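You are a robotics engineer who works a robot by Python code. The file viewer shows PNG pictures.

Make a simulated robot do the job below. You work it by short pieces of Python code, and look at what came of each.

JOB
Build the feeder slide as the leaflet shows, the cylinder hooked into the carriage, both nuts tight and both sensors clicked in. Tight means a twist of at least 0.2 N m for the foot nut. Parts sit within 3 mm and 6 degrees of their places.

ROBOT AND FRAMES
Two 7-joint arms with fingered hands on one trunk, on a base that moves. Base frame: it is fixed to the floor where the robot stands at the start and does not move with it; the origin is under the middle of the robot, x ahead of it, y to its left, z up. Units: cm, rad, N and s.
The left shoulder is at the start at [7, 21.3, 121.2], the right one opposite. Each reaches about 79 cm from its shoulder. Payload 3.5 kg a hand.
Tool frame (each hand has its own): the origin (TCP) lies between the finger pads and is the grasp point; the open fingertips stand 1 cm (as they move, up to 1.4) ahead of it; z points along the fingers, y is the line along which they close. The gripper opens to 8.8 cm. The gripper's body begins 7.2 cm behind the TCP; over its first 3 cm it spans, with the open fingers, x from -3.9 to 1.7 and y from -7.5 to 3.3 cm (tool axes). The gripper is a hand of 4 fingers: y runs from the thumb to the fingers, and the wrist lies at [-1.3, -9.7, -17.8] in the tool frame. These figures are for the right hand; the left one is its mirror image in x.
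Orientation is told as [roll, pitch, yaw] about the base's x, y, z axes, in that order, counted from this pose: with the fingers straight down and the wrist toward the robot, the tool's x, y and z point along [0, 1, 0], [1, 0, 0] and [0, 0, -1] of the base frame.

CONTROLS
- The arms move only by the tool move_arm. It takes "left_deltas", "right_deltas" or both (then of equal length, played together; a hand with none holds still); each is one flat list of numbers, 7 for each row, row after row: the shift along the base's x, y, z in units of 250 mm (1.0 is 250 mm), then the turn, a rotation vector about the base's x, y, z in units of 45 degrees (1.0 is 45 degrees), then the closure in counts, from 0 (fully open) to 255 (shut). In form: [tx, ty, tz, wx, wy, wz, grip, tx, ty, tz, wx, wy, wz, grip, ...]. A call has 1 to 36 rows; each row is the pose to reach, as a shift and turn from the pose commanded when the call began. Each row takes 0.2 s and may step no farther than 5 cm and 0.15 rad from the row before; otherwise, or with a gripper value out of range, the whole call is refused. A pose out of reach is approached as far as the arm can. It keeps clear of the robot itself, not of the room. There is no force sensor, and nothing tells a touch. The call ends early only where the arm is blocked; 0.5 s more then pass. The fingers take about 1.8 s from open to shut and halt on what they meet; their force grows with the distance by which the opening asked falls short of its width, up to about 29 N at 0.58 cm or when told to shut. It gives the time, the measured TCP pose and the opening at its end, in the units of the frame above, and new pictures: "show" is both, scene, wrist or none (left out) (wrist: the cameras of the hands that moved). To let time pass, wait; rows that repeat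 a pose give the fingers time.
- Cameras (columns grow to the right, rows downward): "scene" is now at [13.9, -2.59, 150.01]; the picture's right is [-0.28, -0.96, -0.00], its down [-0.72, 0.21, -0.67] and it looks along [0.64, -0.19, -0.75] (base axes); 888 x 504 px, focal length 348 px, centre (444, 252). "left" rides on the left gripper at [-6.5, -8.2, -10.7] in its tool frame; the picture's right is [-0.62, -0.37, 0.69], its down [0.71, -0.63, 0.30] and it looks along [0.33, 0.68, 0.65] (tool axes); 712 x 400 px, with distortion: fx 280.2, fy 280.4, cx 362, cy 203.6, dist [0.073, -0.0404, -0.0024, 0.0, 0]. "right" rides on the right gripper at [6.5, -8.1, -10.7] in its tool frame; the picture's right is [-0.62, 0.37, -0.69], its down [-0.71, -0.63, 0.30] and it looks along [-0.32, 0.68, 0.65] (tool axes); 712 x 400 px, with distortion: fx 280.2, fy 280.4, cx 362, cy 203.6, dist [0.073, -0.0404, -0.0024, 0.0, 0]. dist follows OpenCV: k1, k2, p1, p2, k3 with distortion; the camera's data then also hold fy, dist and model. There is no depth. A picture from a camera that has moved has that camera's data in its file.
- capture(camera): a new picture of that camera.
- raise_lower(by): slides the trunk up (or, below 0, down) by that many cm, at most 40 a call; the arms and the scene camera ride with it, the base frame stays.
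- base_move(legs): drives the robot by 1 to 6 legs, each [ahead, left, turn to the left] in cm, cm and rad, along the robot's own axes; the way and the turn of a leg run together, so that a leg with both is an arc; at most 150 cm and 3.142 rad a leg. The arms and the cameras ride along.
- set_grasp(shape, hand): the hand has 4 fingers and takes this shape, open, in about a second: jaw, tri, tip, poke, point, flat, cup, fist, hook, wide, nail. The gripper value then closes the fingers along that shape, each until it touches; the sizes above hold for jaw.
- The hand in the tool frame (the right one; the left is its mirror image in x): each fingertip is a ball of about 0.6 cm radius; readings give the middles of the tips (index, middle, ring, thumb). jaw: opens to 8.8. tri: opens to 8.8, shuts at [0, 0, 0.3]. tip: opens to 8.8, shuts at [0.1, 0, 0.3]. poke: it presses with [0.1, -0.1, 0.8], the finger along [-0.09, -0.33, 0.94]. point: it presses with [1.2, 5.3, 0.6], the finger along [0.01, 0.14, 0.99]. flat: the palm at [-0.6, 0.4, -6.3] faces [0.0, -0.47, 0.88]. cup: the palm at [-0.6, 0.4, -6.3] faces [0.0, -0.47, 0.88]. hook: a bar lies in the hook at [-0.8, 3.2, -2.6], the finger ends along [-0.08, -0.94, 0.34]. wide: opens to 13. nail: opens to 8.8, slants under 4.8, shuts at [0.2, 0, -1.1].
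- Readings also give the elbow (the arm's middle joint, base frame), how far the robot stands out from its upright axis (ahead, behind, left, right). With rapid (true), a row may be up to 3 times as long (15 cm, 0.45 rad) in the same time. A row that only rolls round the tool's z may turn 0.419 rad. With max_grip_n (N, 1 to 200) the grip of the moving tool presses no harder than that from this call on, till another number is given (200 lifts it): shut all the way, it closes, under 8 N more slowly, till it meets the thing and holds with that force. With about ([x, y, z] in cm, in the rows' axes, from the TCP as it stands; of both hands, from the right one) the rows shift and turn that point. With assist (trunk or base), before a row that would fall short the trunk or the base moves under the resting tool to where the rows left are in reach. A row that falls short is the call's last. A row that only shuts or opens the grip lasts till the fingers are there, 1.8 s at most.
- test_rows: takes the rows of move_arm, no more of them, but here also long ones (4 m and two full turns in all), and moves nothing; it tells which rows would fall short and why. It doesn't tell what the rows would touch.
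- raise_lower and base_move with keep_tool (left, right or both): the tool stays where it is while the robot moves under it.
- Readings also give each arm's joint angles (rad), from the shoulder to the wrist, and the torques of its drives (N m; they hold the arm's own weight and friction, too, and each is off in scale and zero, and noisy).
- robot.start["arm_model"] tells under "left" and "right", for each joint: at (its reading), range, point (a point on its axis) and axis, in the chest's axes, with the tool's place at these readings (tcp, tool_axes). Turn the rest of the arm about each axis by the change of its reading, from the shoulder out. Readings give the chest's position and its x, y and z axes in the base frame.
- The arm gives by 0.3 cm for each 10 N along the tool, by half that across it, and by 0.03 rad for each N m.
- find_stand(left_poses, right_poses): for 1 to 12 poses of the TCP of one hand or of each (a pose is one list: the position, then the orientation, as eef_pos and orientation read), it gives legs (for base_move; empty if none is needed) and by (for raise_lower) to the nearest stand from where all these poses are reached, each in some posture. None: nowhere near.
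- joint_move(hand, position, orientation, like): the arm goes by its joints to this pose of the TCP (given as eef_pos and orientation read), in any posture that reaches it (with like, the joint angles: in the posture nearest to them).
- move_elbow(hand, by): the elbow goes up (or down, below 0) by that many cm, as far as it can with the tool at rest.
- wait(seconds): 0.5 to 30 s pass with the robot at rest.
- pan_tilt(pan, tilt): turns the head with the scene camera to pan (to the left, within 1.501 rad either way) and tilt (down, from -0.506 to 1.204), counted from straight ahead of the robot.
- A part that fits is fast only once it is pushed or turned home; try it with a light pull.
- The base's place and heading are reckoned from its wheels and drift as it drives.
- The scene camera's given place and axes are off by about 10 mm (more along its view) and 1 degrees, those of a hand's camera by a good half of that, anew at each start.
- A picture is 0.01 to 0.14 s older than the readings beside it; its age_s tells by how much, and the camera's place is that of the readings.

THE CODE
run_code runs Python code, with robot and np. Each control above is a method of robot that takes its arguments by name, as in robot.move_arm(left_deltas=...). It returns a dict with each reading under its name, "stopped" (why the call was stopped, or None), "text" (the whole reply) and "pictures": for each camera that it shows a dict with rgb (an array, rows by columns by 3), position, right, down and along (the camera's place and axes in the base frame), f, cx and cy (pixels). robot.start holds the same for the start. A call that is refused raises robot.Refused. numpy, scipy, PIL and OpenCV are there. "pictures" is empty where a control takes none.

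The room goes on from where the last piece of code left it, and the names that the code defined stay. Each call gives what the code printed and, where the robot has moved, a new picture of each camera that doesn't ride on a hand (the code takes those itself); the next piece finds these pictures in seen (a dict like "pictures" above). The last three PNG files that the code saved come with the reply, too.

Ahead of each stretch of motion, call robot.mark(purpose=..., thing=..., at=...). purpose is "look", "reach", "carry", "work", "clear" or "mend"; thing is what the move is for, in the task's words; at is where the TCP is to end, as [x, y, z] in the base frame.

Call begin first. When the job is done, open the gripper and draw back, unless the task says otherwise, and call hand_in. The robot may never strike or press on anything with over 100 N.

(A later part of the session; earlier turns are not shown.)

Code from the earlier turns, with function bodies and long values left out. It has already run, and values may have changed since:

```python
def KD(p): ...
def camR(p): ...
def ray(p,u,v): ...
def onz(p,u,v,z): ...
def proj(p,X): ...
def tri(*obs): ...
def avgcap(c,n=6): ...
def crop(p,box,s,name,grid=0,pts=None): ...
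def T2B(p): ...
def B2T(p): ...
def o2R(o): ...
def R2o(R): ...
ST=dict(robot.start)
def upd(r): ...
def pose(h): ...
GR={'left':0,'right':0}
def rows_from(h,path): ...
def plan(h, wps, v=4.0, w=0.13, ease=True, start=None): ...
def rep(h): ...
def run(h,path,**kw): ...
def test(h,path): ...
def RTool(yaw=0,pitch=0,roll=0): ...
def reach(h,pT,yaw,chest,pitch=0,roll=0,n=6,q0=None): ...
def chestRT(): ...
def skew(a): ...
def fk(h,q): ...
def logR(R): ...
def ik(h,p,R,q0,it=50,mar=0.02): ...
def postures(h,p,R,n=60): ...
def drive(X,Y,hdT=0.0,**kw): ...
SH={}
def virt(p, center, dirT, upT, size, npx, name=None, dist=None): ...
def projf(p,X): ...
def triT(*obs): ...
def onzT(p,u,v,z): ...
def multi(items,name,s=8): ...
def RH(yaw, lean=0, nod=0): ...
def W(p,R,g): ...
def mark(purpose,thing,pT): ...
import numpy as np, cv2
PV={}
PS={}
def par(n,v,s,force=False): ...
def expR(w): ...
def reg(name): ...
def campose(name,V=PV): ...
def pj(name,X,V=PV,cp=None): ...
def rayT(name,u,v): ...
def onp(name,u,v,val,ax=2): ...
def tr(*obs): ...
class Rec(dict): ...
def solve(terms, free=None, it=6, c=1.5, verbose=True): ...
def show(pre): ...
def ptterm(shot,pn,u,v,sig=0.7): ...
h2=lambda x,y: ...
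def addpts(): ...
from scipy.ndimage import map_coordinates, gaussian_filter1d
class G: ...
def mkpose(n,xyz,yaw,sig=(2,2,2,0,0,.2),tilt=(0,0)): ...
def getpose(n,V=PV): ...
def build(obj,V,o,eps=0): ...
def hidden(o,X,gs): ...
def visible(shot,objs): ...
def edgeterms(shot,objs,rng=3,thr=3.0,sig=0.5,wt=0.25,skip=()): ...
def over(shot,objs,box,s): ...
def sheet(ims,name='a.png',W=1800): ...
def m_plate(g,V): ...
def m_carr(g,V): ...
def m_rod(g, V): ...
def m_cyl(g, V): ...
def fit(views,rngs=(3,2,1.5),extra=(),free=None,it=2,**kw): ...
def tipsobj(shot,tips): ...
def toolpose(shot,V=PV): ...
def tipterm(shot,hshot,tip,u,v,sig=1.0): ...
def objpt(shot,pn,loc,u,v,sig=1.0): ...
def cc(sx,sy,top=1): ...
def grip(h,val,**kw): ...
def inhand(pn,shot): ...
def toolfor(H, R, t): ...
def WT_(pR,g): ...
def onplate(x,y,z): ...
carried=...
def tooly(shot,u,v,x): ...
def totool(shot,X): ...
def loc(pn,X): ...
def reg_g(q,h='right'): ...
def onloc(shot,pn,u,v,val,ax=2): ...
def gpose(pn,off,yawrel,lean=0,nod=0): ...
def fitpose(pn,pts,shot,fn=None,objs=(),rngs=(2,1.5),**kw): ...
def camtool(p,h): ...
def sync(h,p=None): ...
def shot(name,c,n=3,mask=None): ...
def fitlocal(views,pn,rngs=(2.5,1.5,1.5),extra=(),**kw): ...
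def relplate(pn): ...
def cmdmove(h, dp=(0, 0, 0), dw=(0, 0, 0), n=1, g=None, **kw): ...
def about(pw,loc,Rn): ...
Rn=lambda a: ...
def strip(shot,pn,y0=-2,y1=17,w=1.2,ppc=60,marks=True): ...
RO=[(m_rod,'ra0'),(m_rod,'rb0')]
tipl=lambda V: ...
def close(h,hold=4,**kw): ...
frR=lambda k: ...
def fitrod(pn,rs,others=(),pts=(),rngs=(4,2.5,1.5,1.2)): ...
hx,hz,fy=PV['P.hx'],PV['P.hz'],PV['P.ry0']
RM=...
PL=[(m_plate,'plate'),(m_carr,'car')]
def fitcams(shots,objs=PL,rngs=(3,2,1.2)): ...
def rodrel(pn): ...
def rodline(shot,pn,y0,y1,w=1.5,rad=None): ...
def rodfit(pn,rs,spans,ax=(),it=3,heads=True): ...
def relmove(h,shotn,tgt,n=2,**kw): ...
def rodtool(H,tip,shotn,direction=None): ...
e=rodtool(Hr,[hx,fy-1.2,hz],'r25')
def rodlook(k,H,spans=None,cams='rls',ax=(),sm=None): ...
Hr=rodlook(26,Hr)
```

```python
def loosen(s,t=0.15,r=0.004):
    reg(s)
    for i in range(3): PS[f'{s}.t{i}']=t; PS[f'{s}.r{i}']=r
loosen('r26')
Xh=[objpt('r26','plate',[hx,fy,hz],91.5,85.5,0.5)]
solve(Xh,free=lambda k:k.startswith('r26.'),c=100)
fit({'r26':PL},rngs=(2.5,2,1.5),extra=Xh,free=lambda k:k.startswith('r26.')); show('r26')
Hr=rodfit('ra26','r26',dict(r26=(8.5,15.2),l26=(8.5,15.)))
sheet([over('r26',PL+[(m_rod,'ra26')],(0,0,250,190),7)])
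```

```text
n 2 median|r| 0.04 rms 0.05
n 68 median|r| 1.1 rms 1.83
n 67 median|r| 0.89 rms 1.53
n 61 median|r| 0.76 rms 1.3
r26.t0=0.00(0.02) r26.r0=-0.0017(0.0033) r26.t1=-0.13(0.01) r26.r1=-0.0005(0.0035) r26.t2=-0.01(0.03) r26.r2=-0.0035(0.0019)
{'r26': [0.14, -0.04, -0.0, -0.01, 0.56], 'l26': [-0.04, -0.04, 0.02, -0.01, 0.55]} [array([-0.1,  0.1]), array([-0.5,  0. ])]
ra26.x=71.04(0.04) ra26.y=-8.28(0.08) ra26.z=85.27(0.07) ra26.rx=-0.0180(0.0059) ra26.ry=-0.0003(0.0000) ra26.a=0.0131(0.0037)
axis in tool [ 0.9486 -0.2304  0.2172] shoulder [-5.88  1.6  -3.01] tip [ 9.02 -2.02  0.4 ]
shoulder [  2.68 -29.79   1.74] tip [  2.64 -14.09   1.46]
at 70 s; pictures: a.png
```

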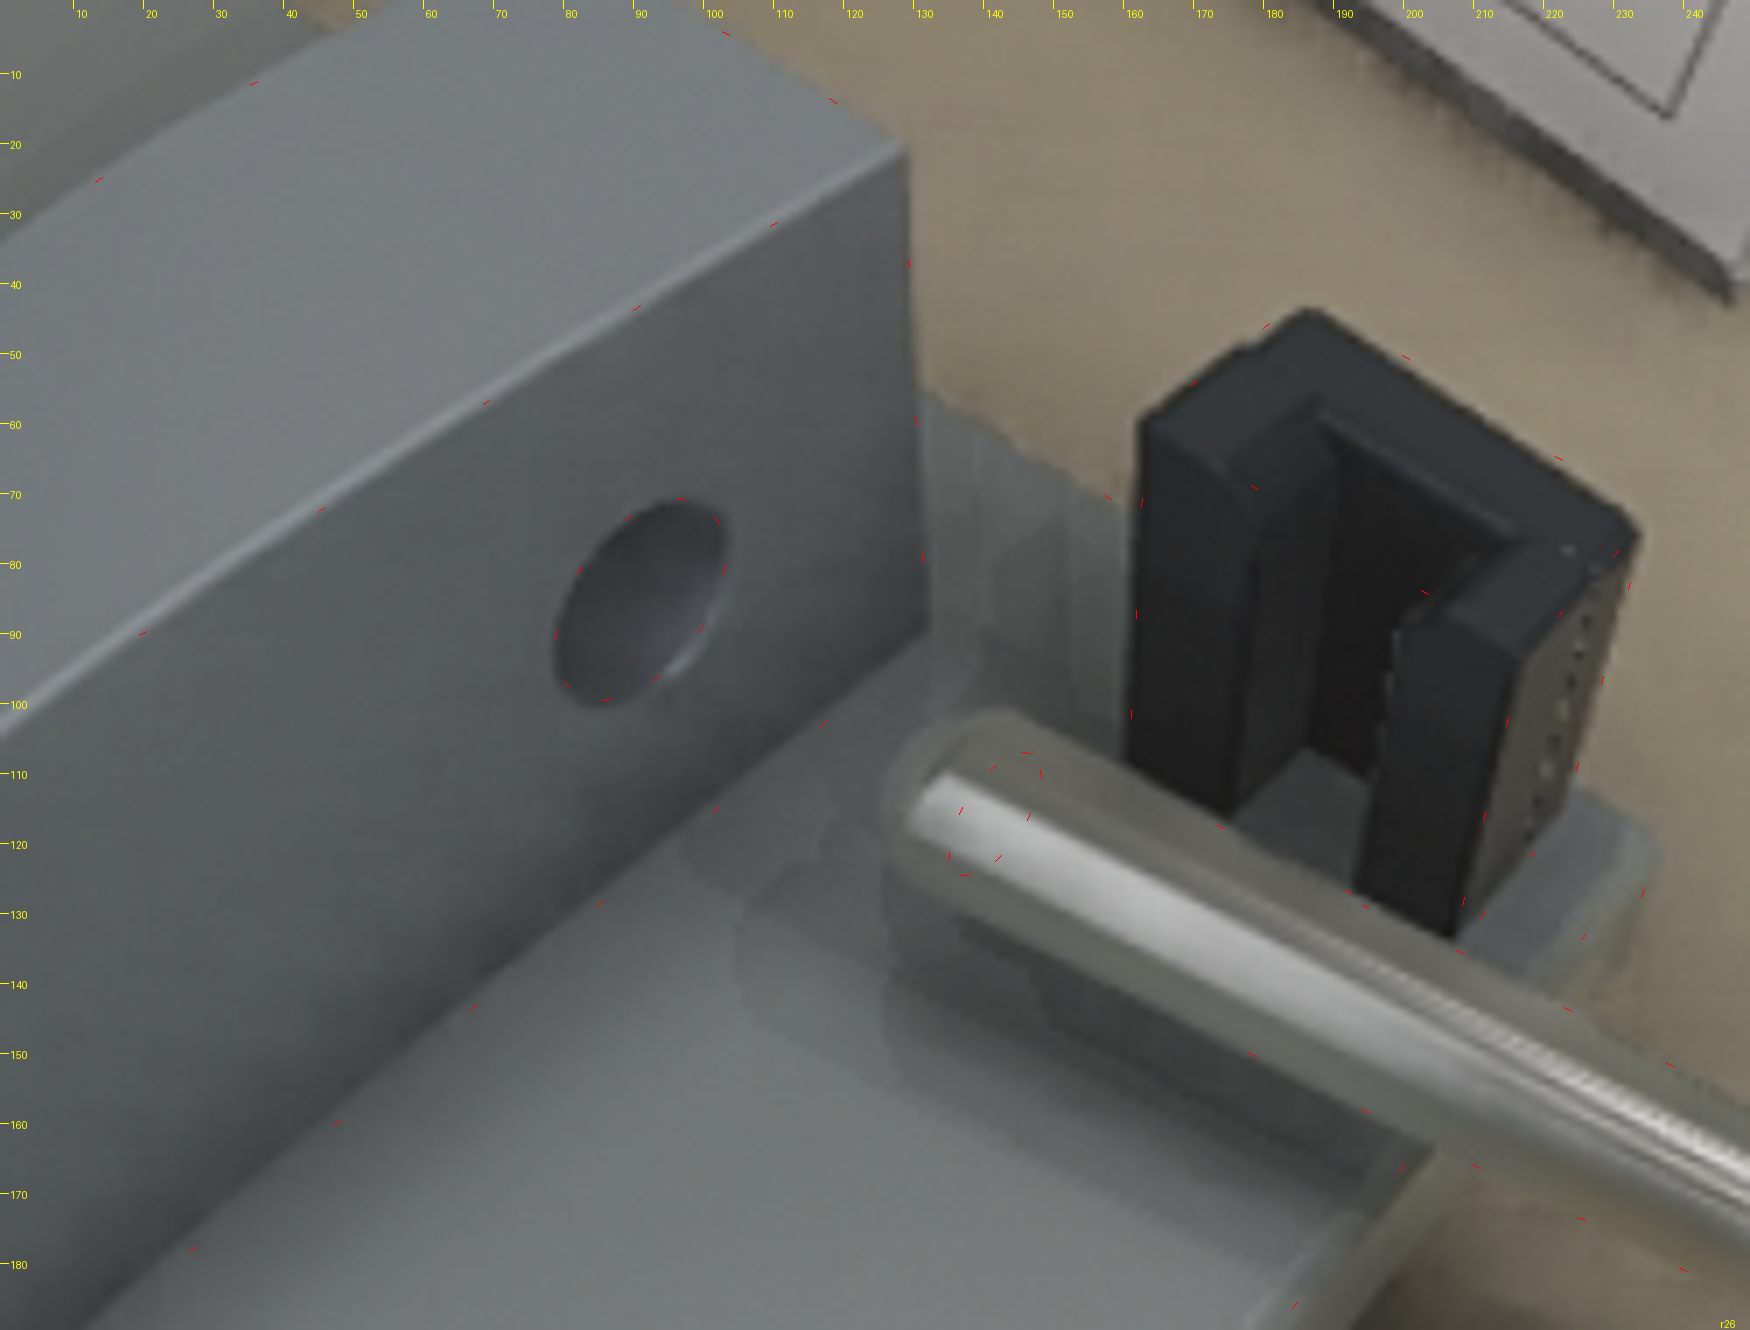

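```python
e=rodtool(Hr,[hx,fy-0.45,hz+0.03],'r26')
relmove('right','r26',e)
def rodlook(k,H,spans=None,cams='rl',ax=(),box=(0,0,250,190),hole=None):
    names=[]
    for c,cam,m in (('r','right',RM),('l','left',SH['l25']['mask']),('s','scene',SH['s25']['mask'])):
        if c in cams: shot(f'{c}{k}',cam,mask=m); names.append(f'{c}{k}')
    loosen(f'r{k}'); PV[f'r{k}.t1']=-0.12
    carried(f'ra{k}',H,f'r{k}',sig=(.5,.12,.5,.1,0,.1))
    fit({s:PL+[(m_rodocc,f'ra{k}')] for s in names},rngs=(3,2,1.5),free=lambda q:q.split('.')[0] in names,verbose=False) if False else fit({s:PL+[(m_rodocc,f'ra{k}')] for s in names},rngs=(3,2,1.5),free=lambda q:q.split('.')[0] in names)
    show(f'r{k}.'); carried(f'ra{k}',H,f'r{k}',sig=(.5,.12,.5,.1,0,.1))
    spans=spans or dict(r=(8.5,15.2),l=(8.5,14.3),s=(8.8,14.5))
    H=rodfit(f'ra{k}',f'r{k}',{f'{c}{k}':spans[c] for c in cams if c in spans},ax=ax)
    sheet([over(f'r{k}',PL+[(m_rod,f'ra{k}')],box,1150/(box[2]-box[0])),over(f'l{k}',PL,(600,0,712,130),5)]+[strip(s,f'ra{k}',ppc=70) for s in names]); return H
def m_rodocc(g,V): g.C.append((g.t+g.R@[0,-1.5,0],g.t+g.R@[0,15.8,0],0.6))
Hr=rodlook(27,Hr,box=(40,30,240,180))
```

```text
right T [70.83 -0.65 83.55] rpy(deg) [ 12.6   2.  -12.3] w 0.0 q [1.876, 0.019, 0.539, 2.108, 0.667, 0.794, 0.609] elbowT [ 64. -13. 128.] tau [12.46, 0.67, 2.38, 0.46, 0.15, 0.68, 0.01] t 71.0
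n 293 median|r| 0.69 rms 1.23
n 292 median|r| 0.7 rms 1.05
n 288 median|r| 0.66 rms 0.96
r27.t0=-0.05(0.01) r27.r0=-0.0034(0.0030) r27.t1=-0.10(0.01) r27.r1=-0.0013(0.0033) r27.t2=0.09(0.03) r27.r2=0.0033(0.0016)
{'r27': [0.14, -0.02, -0.0, -0.0, 0.55], 'l27': [-0.08, -0.02, -0.02, 0.01, 0.57]} [array([ 0., -0.]), array([ 0.9, -0.5])]
ra27.x=71.05(0.05) ra27.y=-7.30(0.08) ra27.z=85.39(0.07) ra27.rx=-0.0089(0.0065) ra27.ry=0.0013(0.0000) ra27.a=0.0246(0.0040)
axis in tool [ 0.9457 -0.2339  0.2257] shoulder [-5.81  1.58 -3.12] tip [ 9.04 -2.09  0.42]
shoulder [  2.7  -28.8    1.85] tip [  2.49 -13.1    1.71]
at 71 s; pictures: scene, a.png
```

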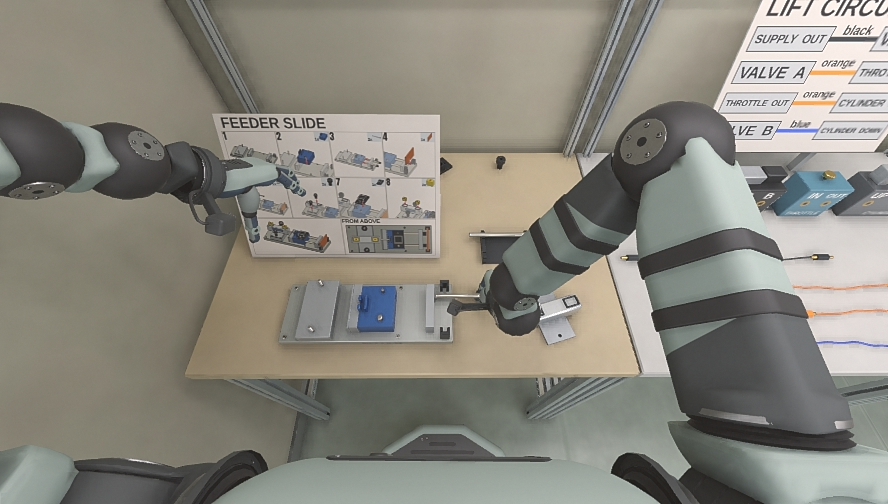

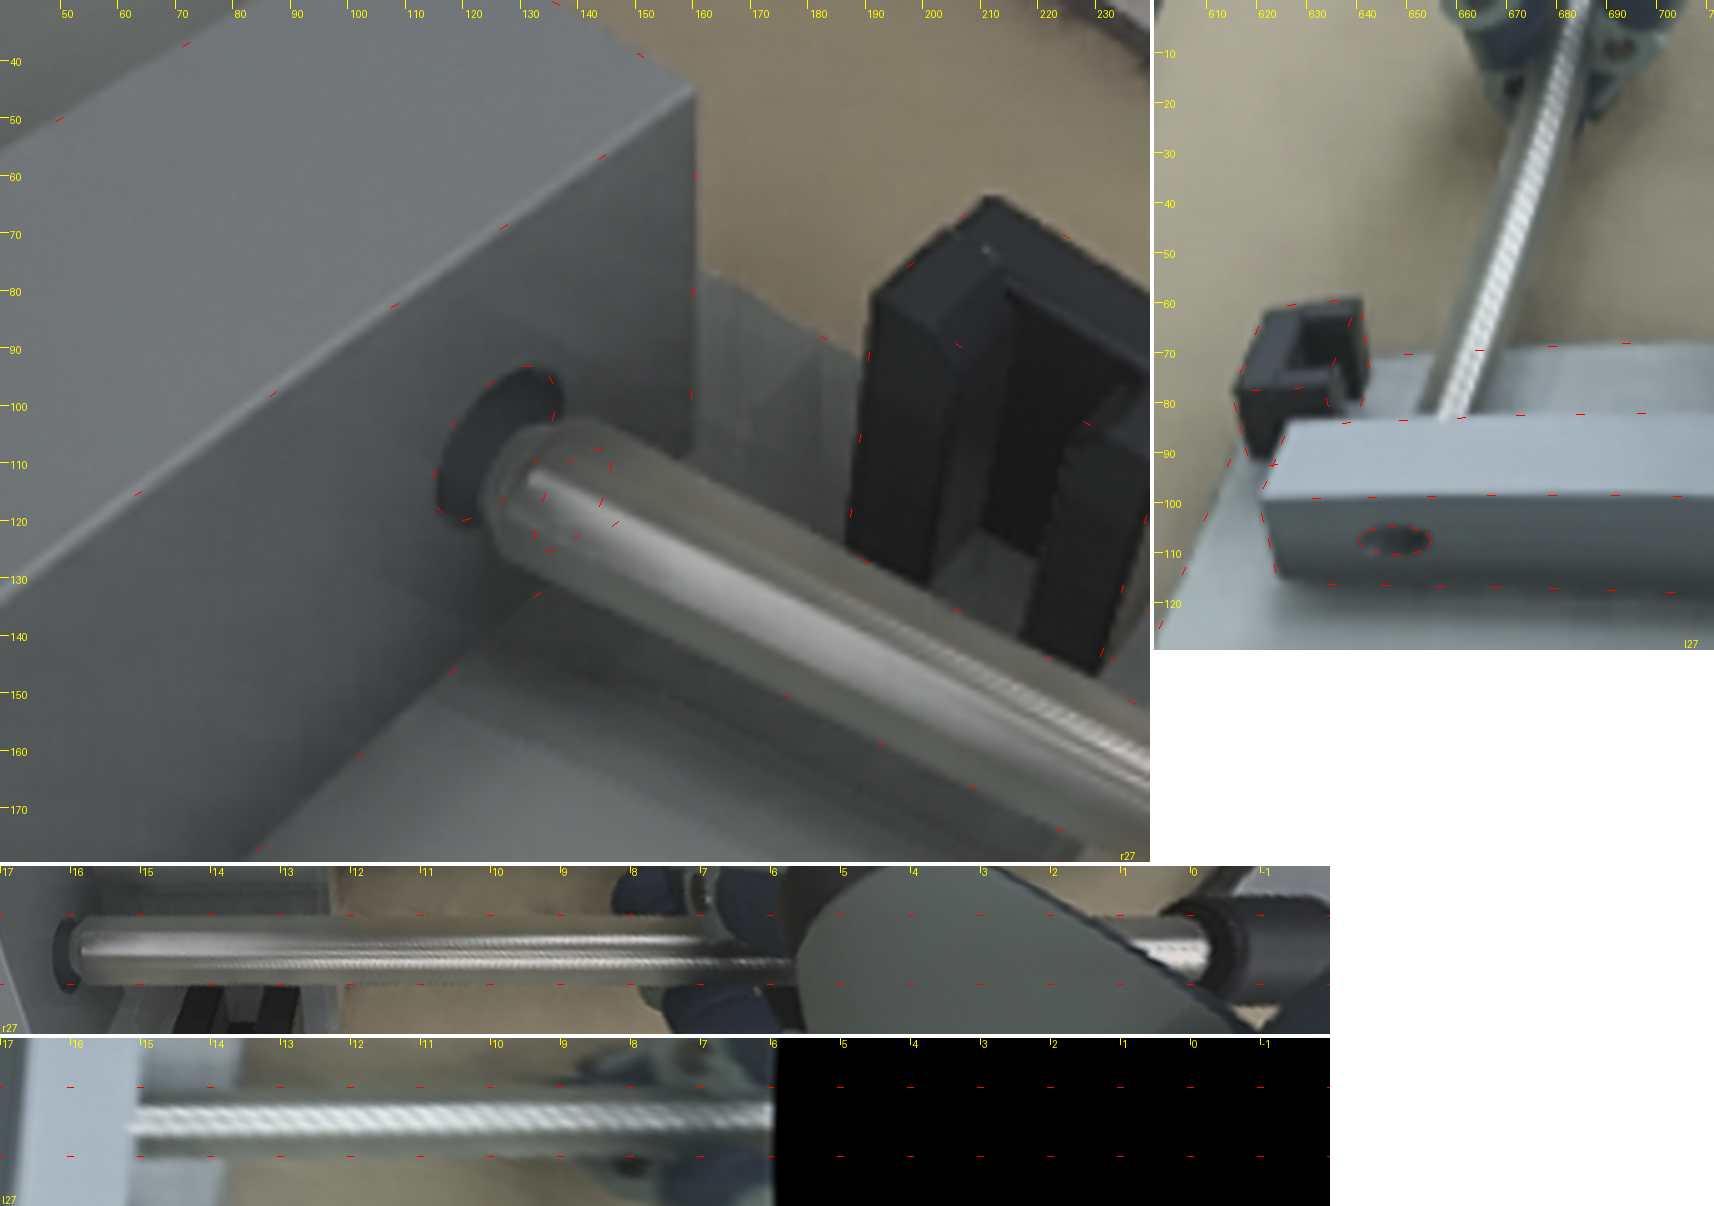

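```python
Rp,tp=getpose('plate')
def pmove(h,steps,g=None,**kw):
    # steps: list of (dp, dw) in the plate's axes, cumulative from the commanded pose
    Rp,_=getpose('plate'); rows=[]
    for st in steps:
        dp=st[:3]; dw=st[3:6] if len(st)>=6 else [0,0,0]; gg=st[6] if len(st)==7 else (st[3] if len(st)==4 else (GR[h] if g is None else g))
        rows+=list(T2B(Rp@np.array(dp,float))/25)+list(T2B(Rp@np.radians(dw))/(np.pi/4))+[gg]
    r=upd(robot.move_arm(**{h+'_deltas':[float(x) for x in rows]},**kw)); GR[h]=gg
    if r['stopped']: print('STOPPED',r['stopped'])
    sync(h); rep(h); return r
mark('work','first rod, push through the right block',B2T(pose('right')[0])+[0,6,0])
pmove('right',[[.05,y,0.01,0,0,-.3] for y in (0.05,0.3,0.6,1.0,1.5)])
Hr=rodlook(28,Hr,box=(40,30,240,180),spans=dict(r=(8.5,14),l=(8.5,13.)))
```

```text
right T [70.85  0.74 83.62] rpy(deg) [ 12.6   2.  -12.8] w 0.0 q [1.869, -0.024, 0.579, 2.084, 0.73, 0.764, 0.677] elbowT [ 64. -12. 128.] tau [12.05, -0.28, 2.68, -0.44, 0.11, 0.7, 0.1] t 72.5
n 272 median|r| 0.66 rms 1.32
n 279 median|r| 0.61 rms 1.07
n 290 median|r| 0.62 rms 0.95
r28.t0=0.00(0.01) r28.r0=0.0008(0.0029) r28.t1=-0.01(0.01) r28.r1=-0.0008(0.0031) r28.t2=0.10(0.03) r28.r2=0.0019(0.0017)
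{'r28': [0.62, -0.1, 0.53, 0.0, 0.5], 'l28': [-0.02, -0.16, 0.04, -0.01, 0.63]} [array([-36.6,   0.5]), array([-1.3,  0.9])]
ra28.x=71.11(0.06) ra28.y=-5.98(0.09) ra28.z=85.40(0.08) ra28.rx=-0.0481(0.0091) ra28.ry=0.0016(0.0000) ra28.a=0.0125(0.0055)
axis in tool [ 0.9356 -0.2295  0.2684] shoulder [-5.94  1.66 -3.13] tip [ 8.75 -1.94  1.09]
shoulder [  2.78 -27.48   1.87] tip [  2.75 -11.8    1.11]
at 72 s; pictures: scene, a.png
```

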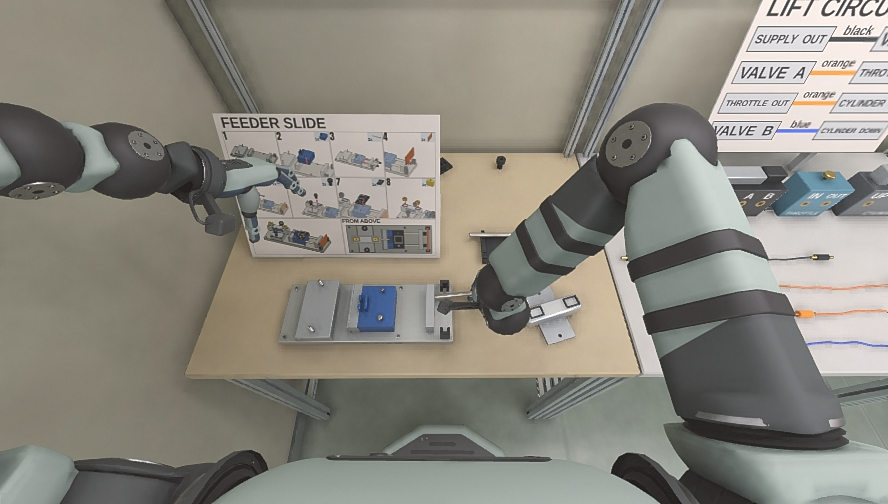

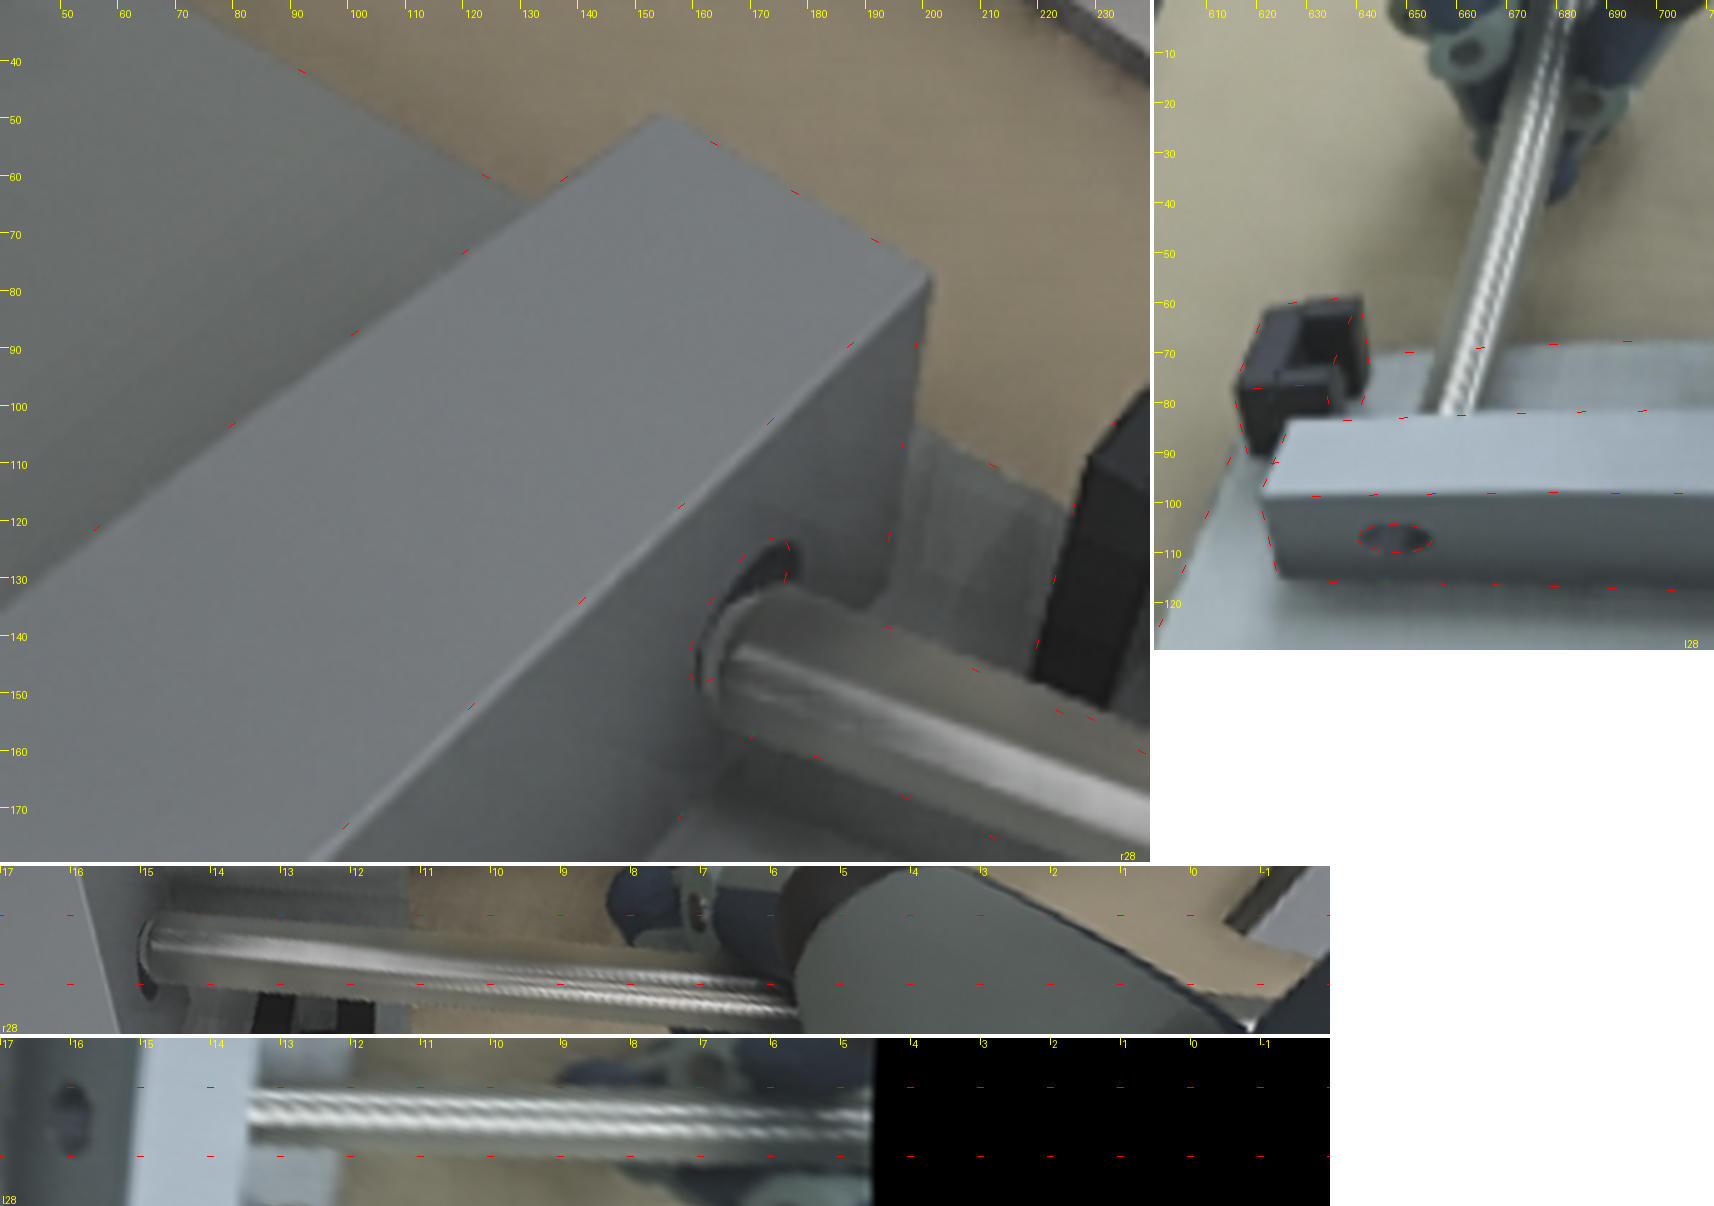

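```python
shot('s28','scene',mask=SH['s25']['mask'])
sheet([over('r28',[],(130,100,500,330),4),over('s28',PL,(420,280,500,320),12),over('r28',[],(150,115,195,165),14)])
for uv in [(170,145.5),(169,145)]: print(onloc('r28','plate',*uv,fy-0.08,1))
print(ST['right_fingertips'])
```

```text
[  2.58 -12.79   1.18]
[  2.51 -12.79   1.28]
[[0.7, -0.11, 0.27], [-1.1, 0.03, 0.23], [-2.19, -0.12, -0.17], [-0.02, 0.18, 0.06]]
at 72 s; pictures: a.png
```

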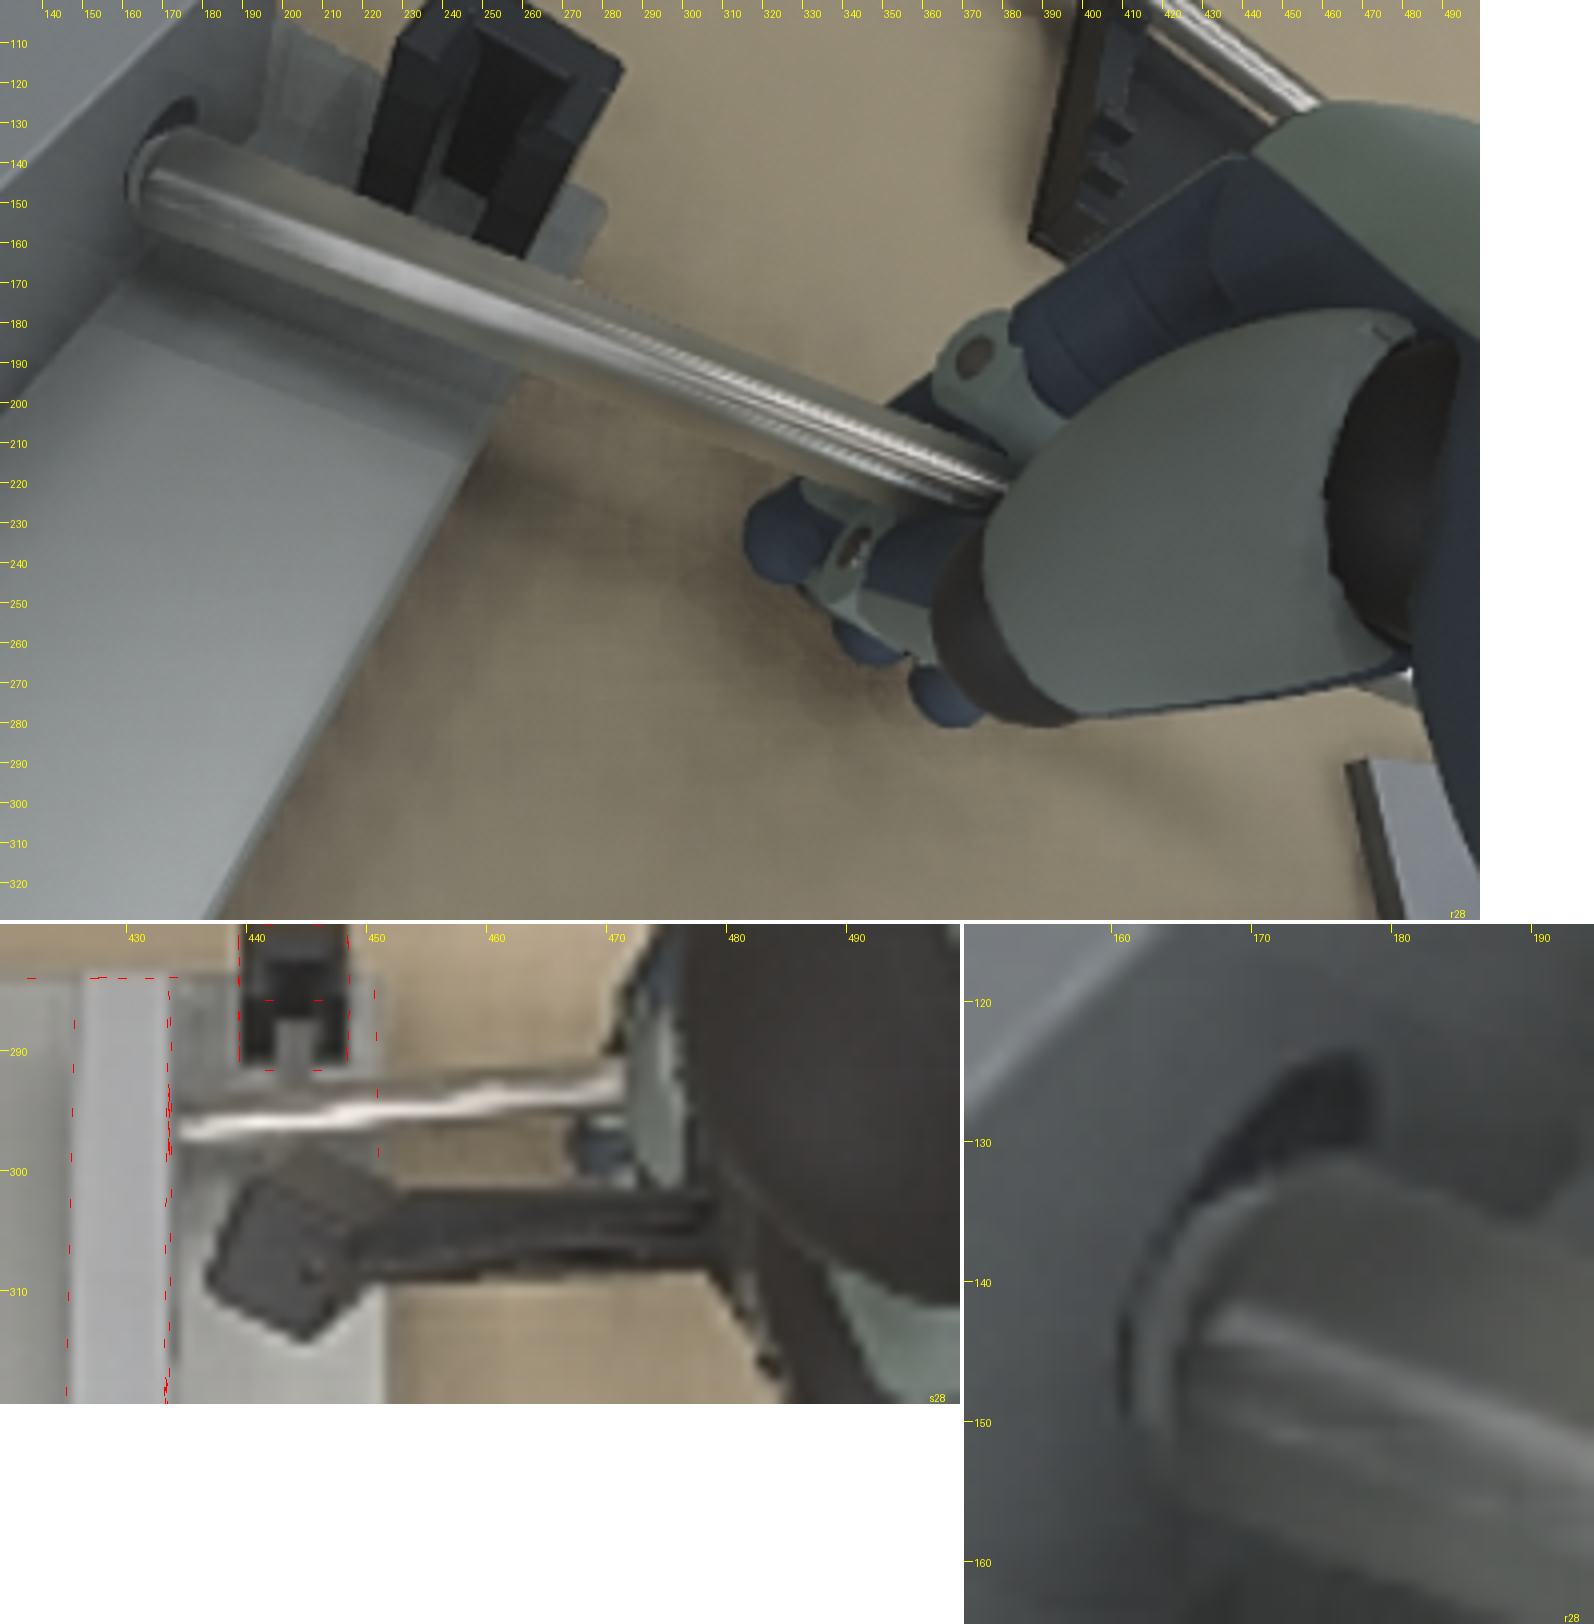

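```python
sync('right'); p,R=pose('right'); pT=B2T(p)
R0_,t0_=getpose('ra0'); tgt=t0_+R0_@[0.2,7.0,0]; tgt[2]=84.6
mark('mend','first rod',tgt)
path=plan('right',[(T2B(pT+[0,-1.8,0.5]),R,255),(T2B(pT+[0.5,-4,4.5]),R,255),(T2B(tgt+[-1.5,0,3.3]),R,255),(T2B(tgt),R,255)],v=2.5)
run('right',path,max_grip_n=4); print(ST['right_fingertips'])
RM=[[(310,225),(330,215),(375,170),(445,122),(470,120),(712,185),(712,400),(590,400),(480,268),(400,282),(355,285),(320,255)]]
shot('r29','right',mask=RM); shot('s29','scene'); shot('l29','left')
carried('ra29',Hr,'r29',sig=(1,1,1,.2,0,.2))
sheet([over('r29',[(m_rod,'ra29'),RO[1]],(100,20,520,350),2.5),over('s29',RO,(460,220,560,275),7),over('l29',RO,(500,0,620,65),6),strip('r29','ra29',ppc=70)])
```

```text
right T [81.77 -7.64 84.65] rpy(deg) [ 12.5   2.2 -12.8] w 0.0 q [1.922, 0.253, 0.403, 1.803, 0.309, 0.492, 0.11] elbowT [ 64. -21. 129.] tau [14.62, -0.08, 1.87, -1.38, 0.07, 0.41, -0.05] t 75.0
[[0.53, 0.01, 0.32], [-1.13, 0.08, 0.43], [-2.28, 0.22, 0.06], [-0.18, -0.04, 0.06]]
at 75 s; pictures: scene, a.png
```

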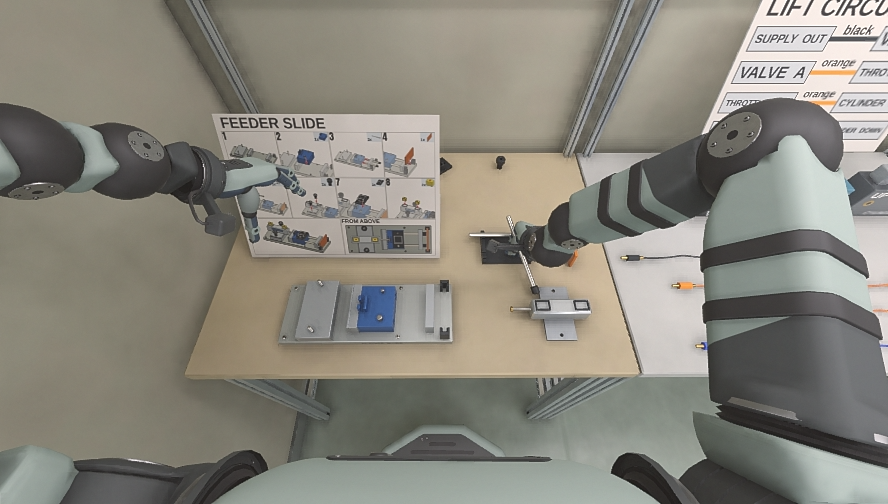

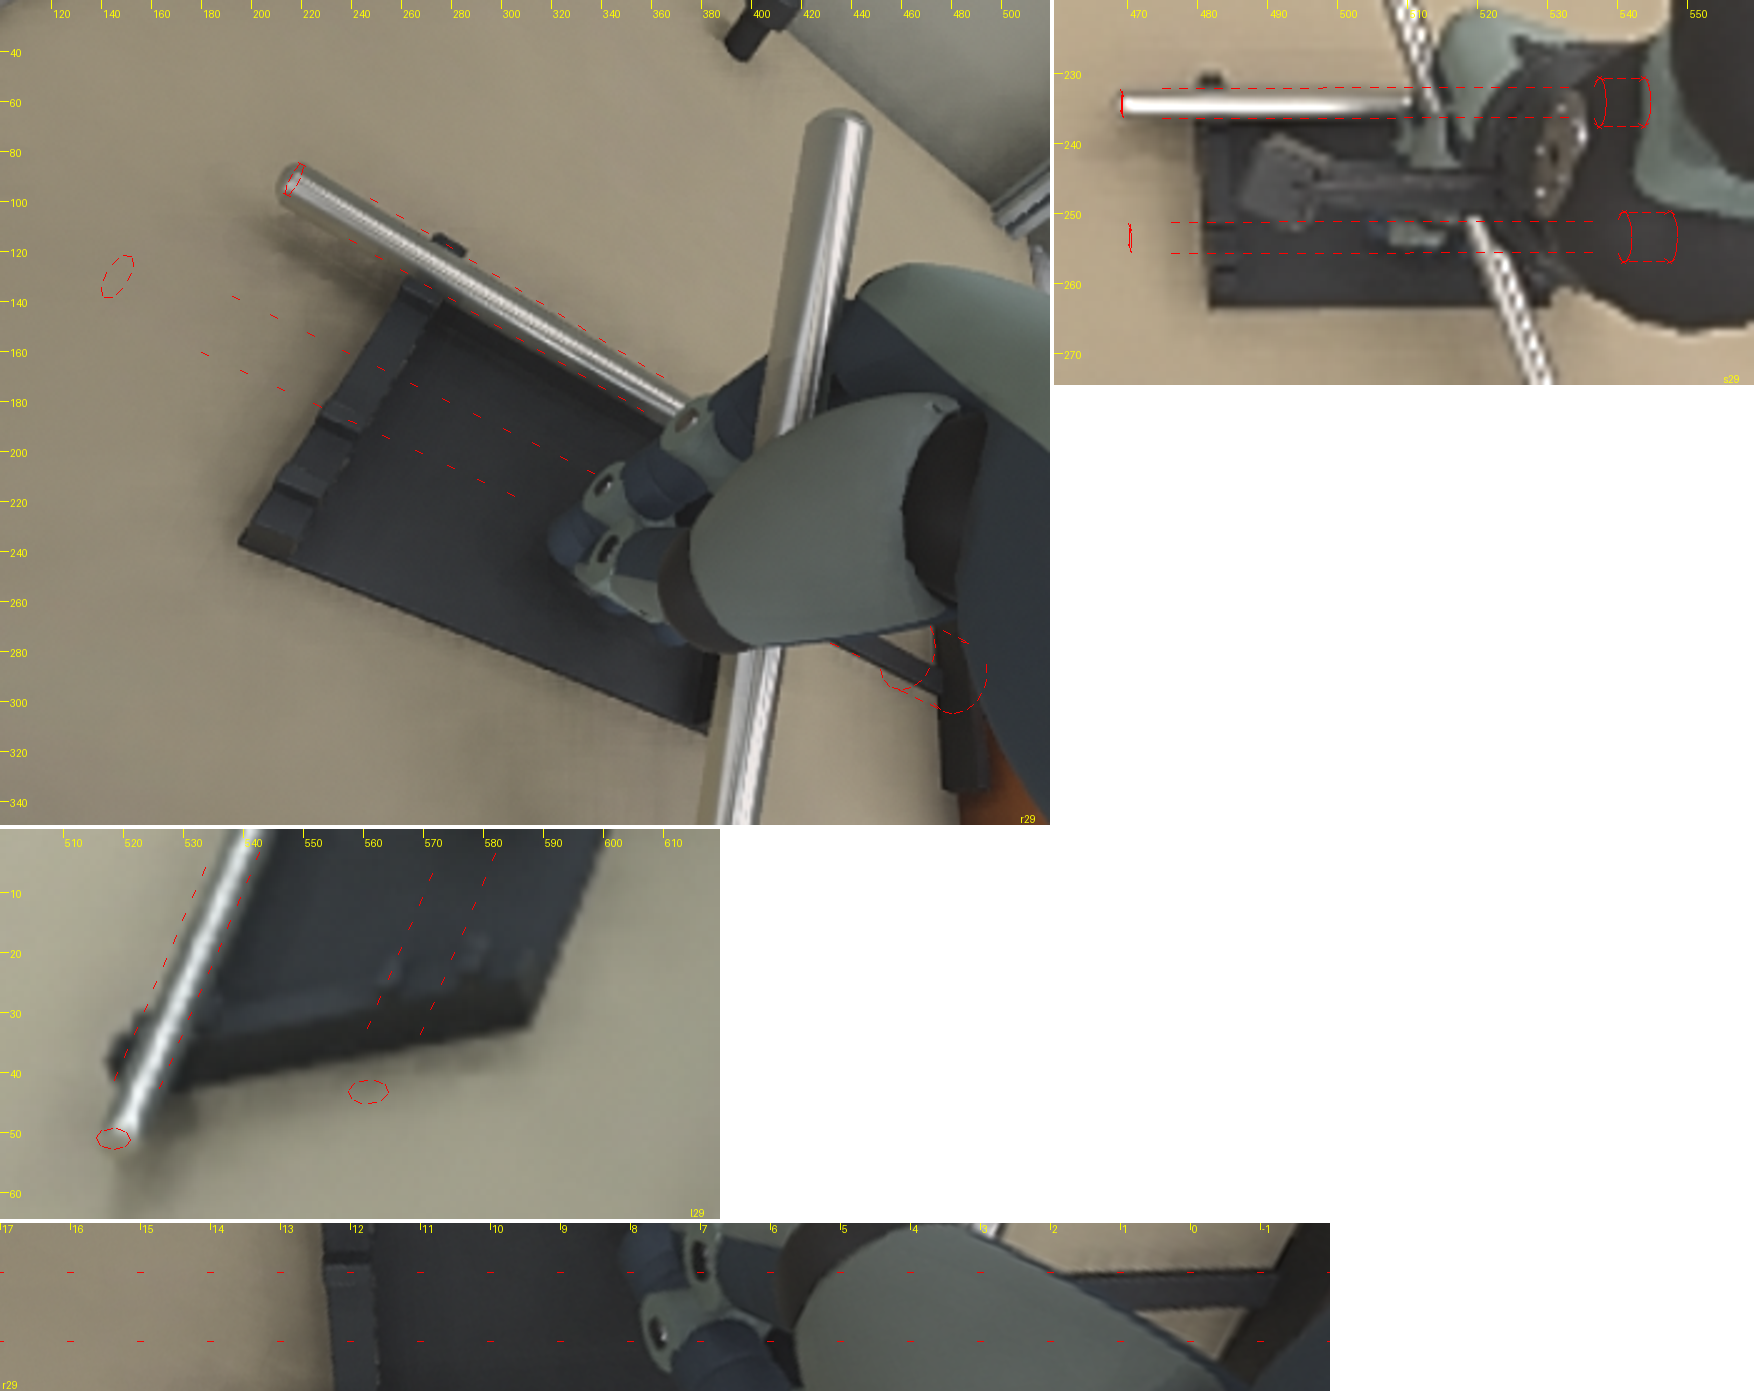

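```python
sheet([over('s29',[],(490,205,600,350),8),over('r29',[],(330,40,520,400),3)])
print(tr(('r29',434,73),('s29',508.7,217)))
```

```text
(array([85.58, -6.53, 92.06]), [0.12, 0.12])
at 75 s; pictures: a.png
```

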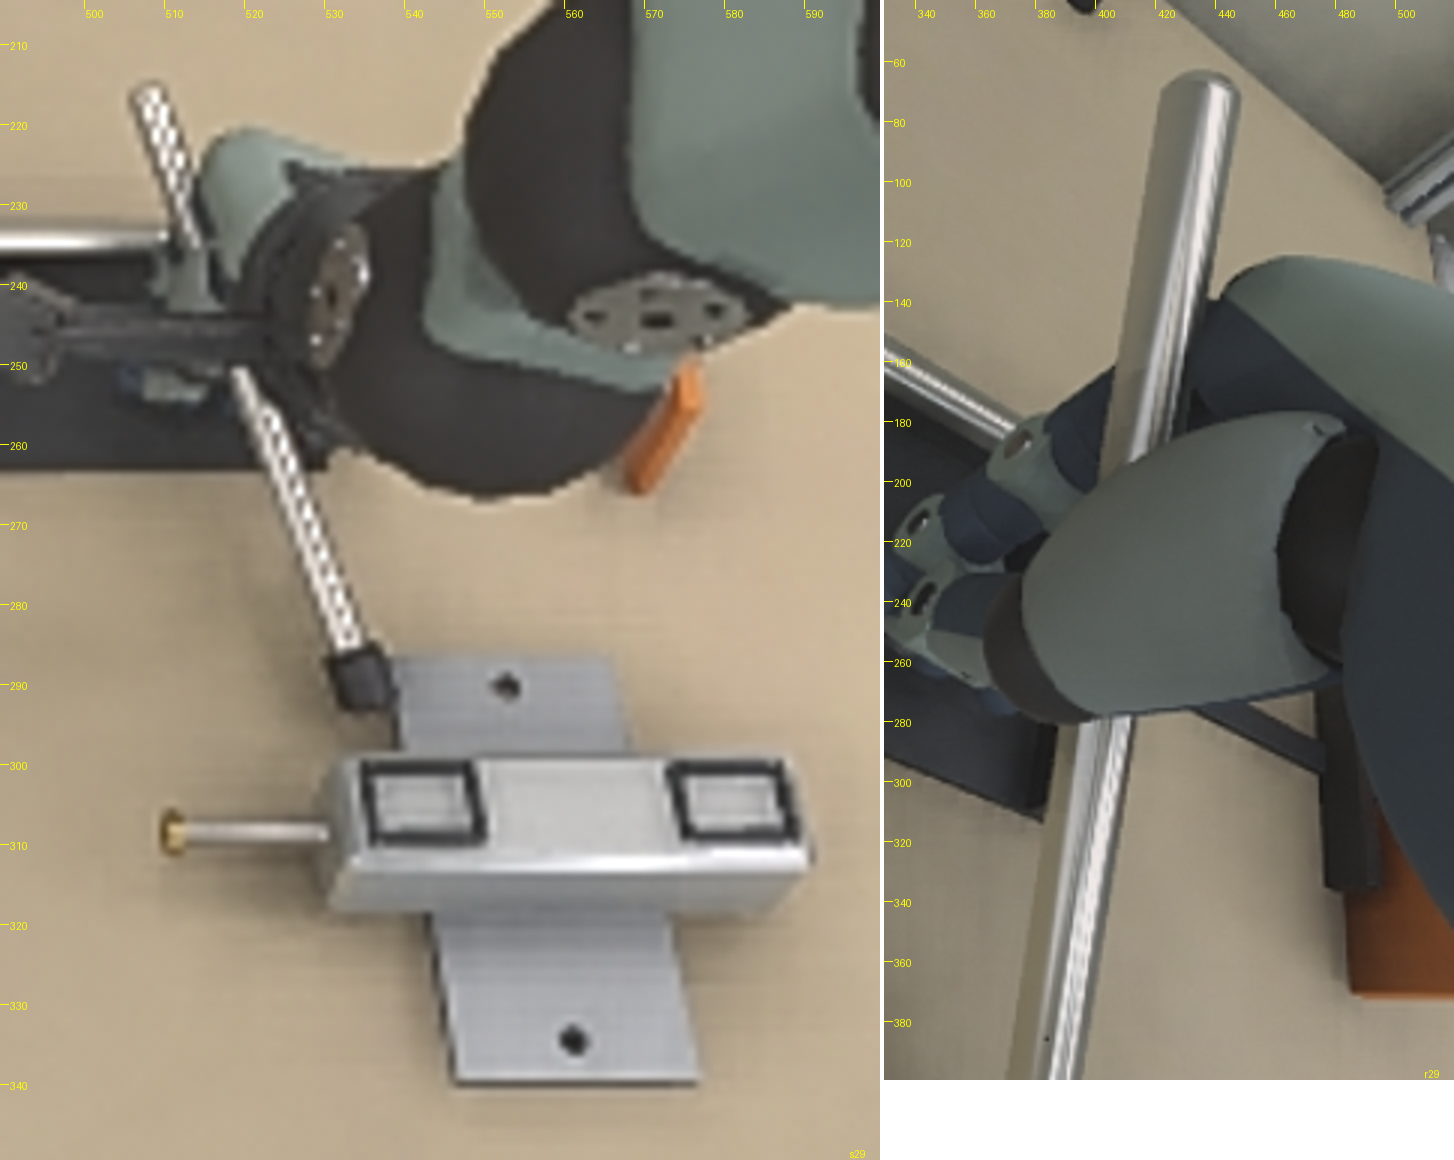

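```python
hd=onp('s29',534.5,289.3,82.9); print(hd)
def arc(az,r,z): return np.array([hd[0]+r*np.cos(np.radians(az)),hd[1]+r*np.sin(np.radians(az)),z])
mark('mend','first rod',arc(76,7.6,83.4))
sync('right')
path=plan('right',[W(arc(50,8.8,84.3),RH(-13,9,0),255),W(arc(70,8.0,83.8),RH(-14,6),255),W(arc(76,7.6,83.4),RH(-14,5),255)],v=1.2)
run('right',path); print(ST['right_fingertips'])
shot('r30','right',mask=RM); shot('s30','scene'); shot('l30','left')
sheet([over('r30',PL[:1],(0,0,712,400),1.6),over('s30',[],(430,240,600,350),6),over('l30',[],(560,0,712,100),4)])
```

```text
[ 73.49 -12.41  82.9 ]
right T [75.46 -5.18 83.54] rpy(deg) [  4.9  -0.3 -13.8] w 0.0 q [1.88, 0.08, 0.515, 1.976, 0.705, 0.677, 0.457] elbowT [ 64. -15. 128.] tau [13.56, 0.48, 1.89, -1.12, 0.48, 0.43, 0.07] t 77.1
[[0.64, -0.01, 0.37], [-0.91, -0.01, 0.31], [-2.28, 0.22, 0.06], [-0.18, -0.04, 0.06]]
at 77 s; pictures: scene, a.png
```

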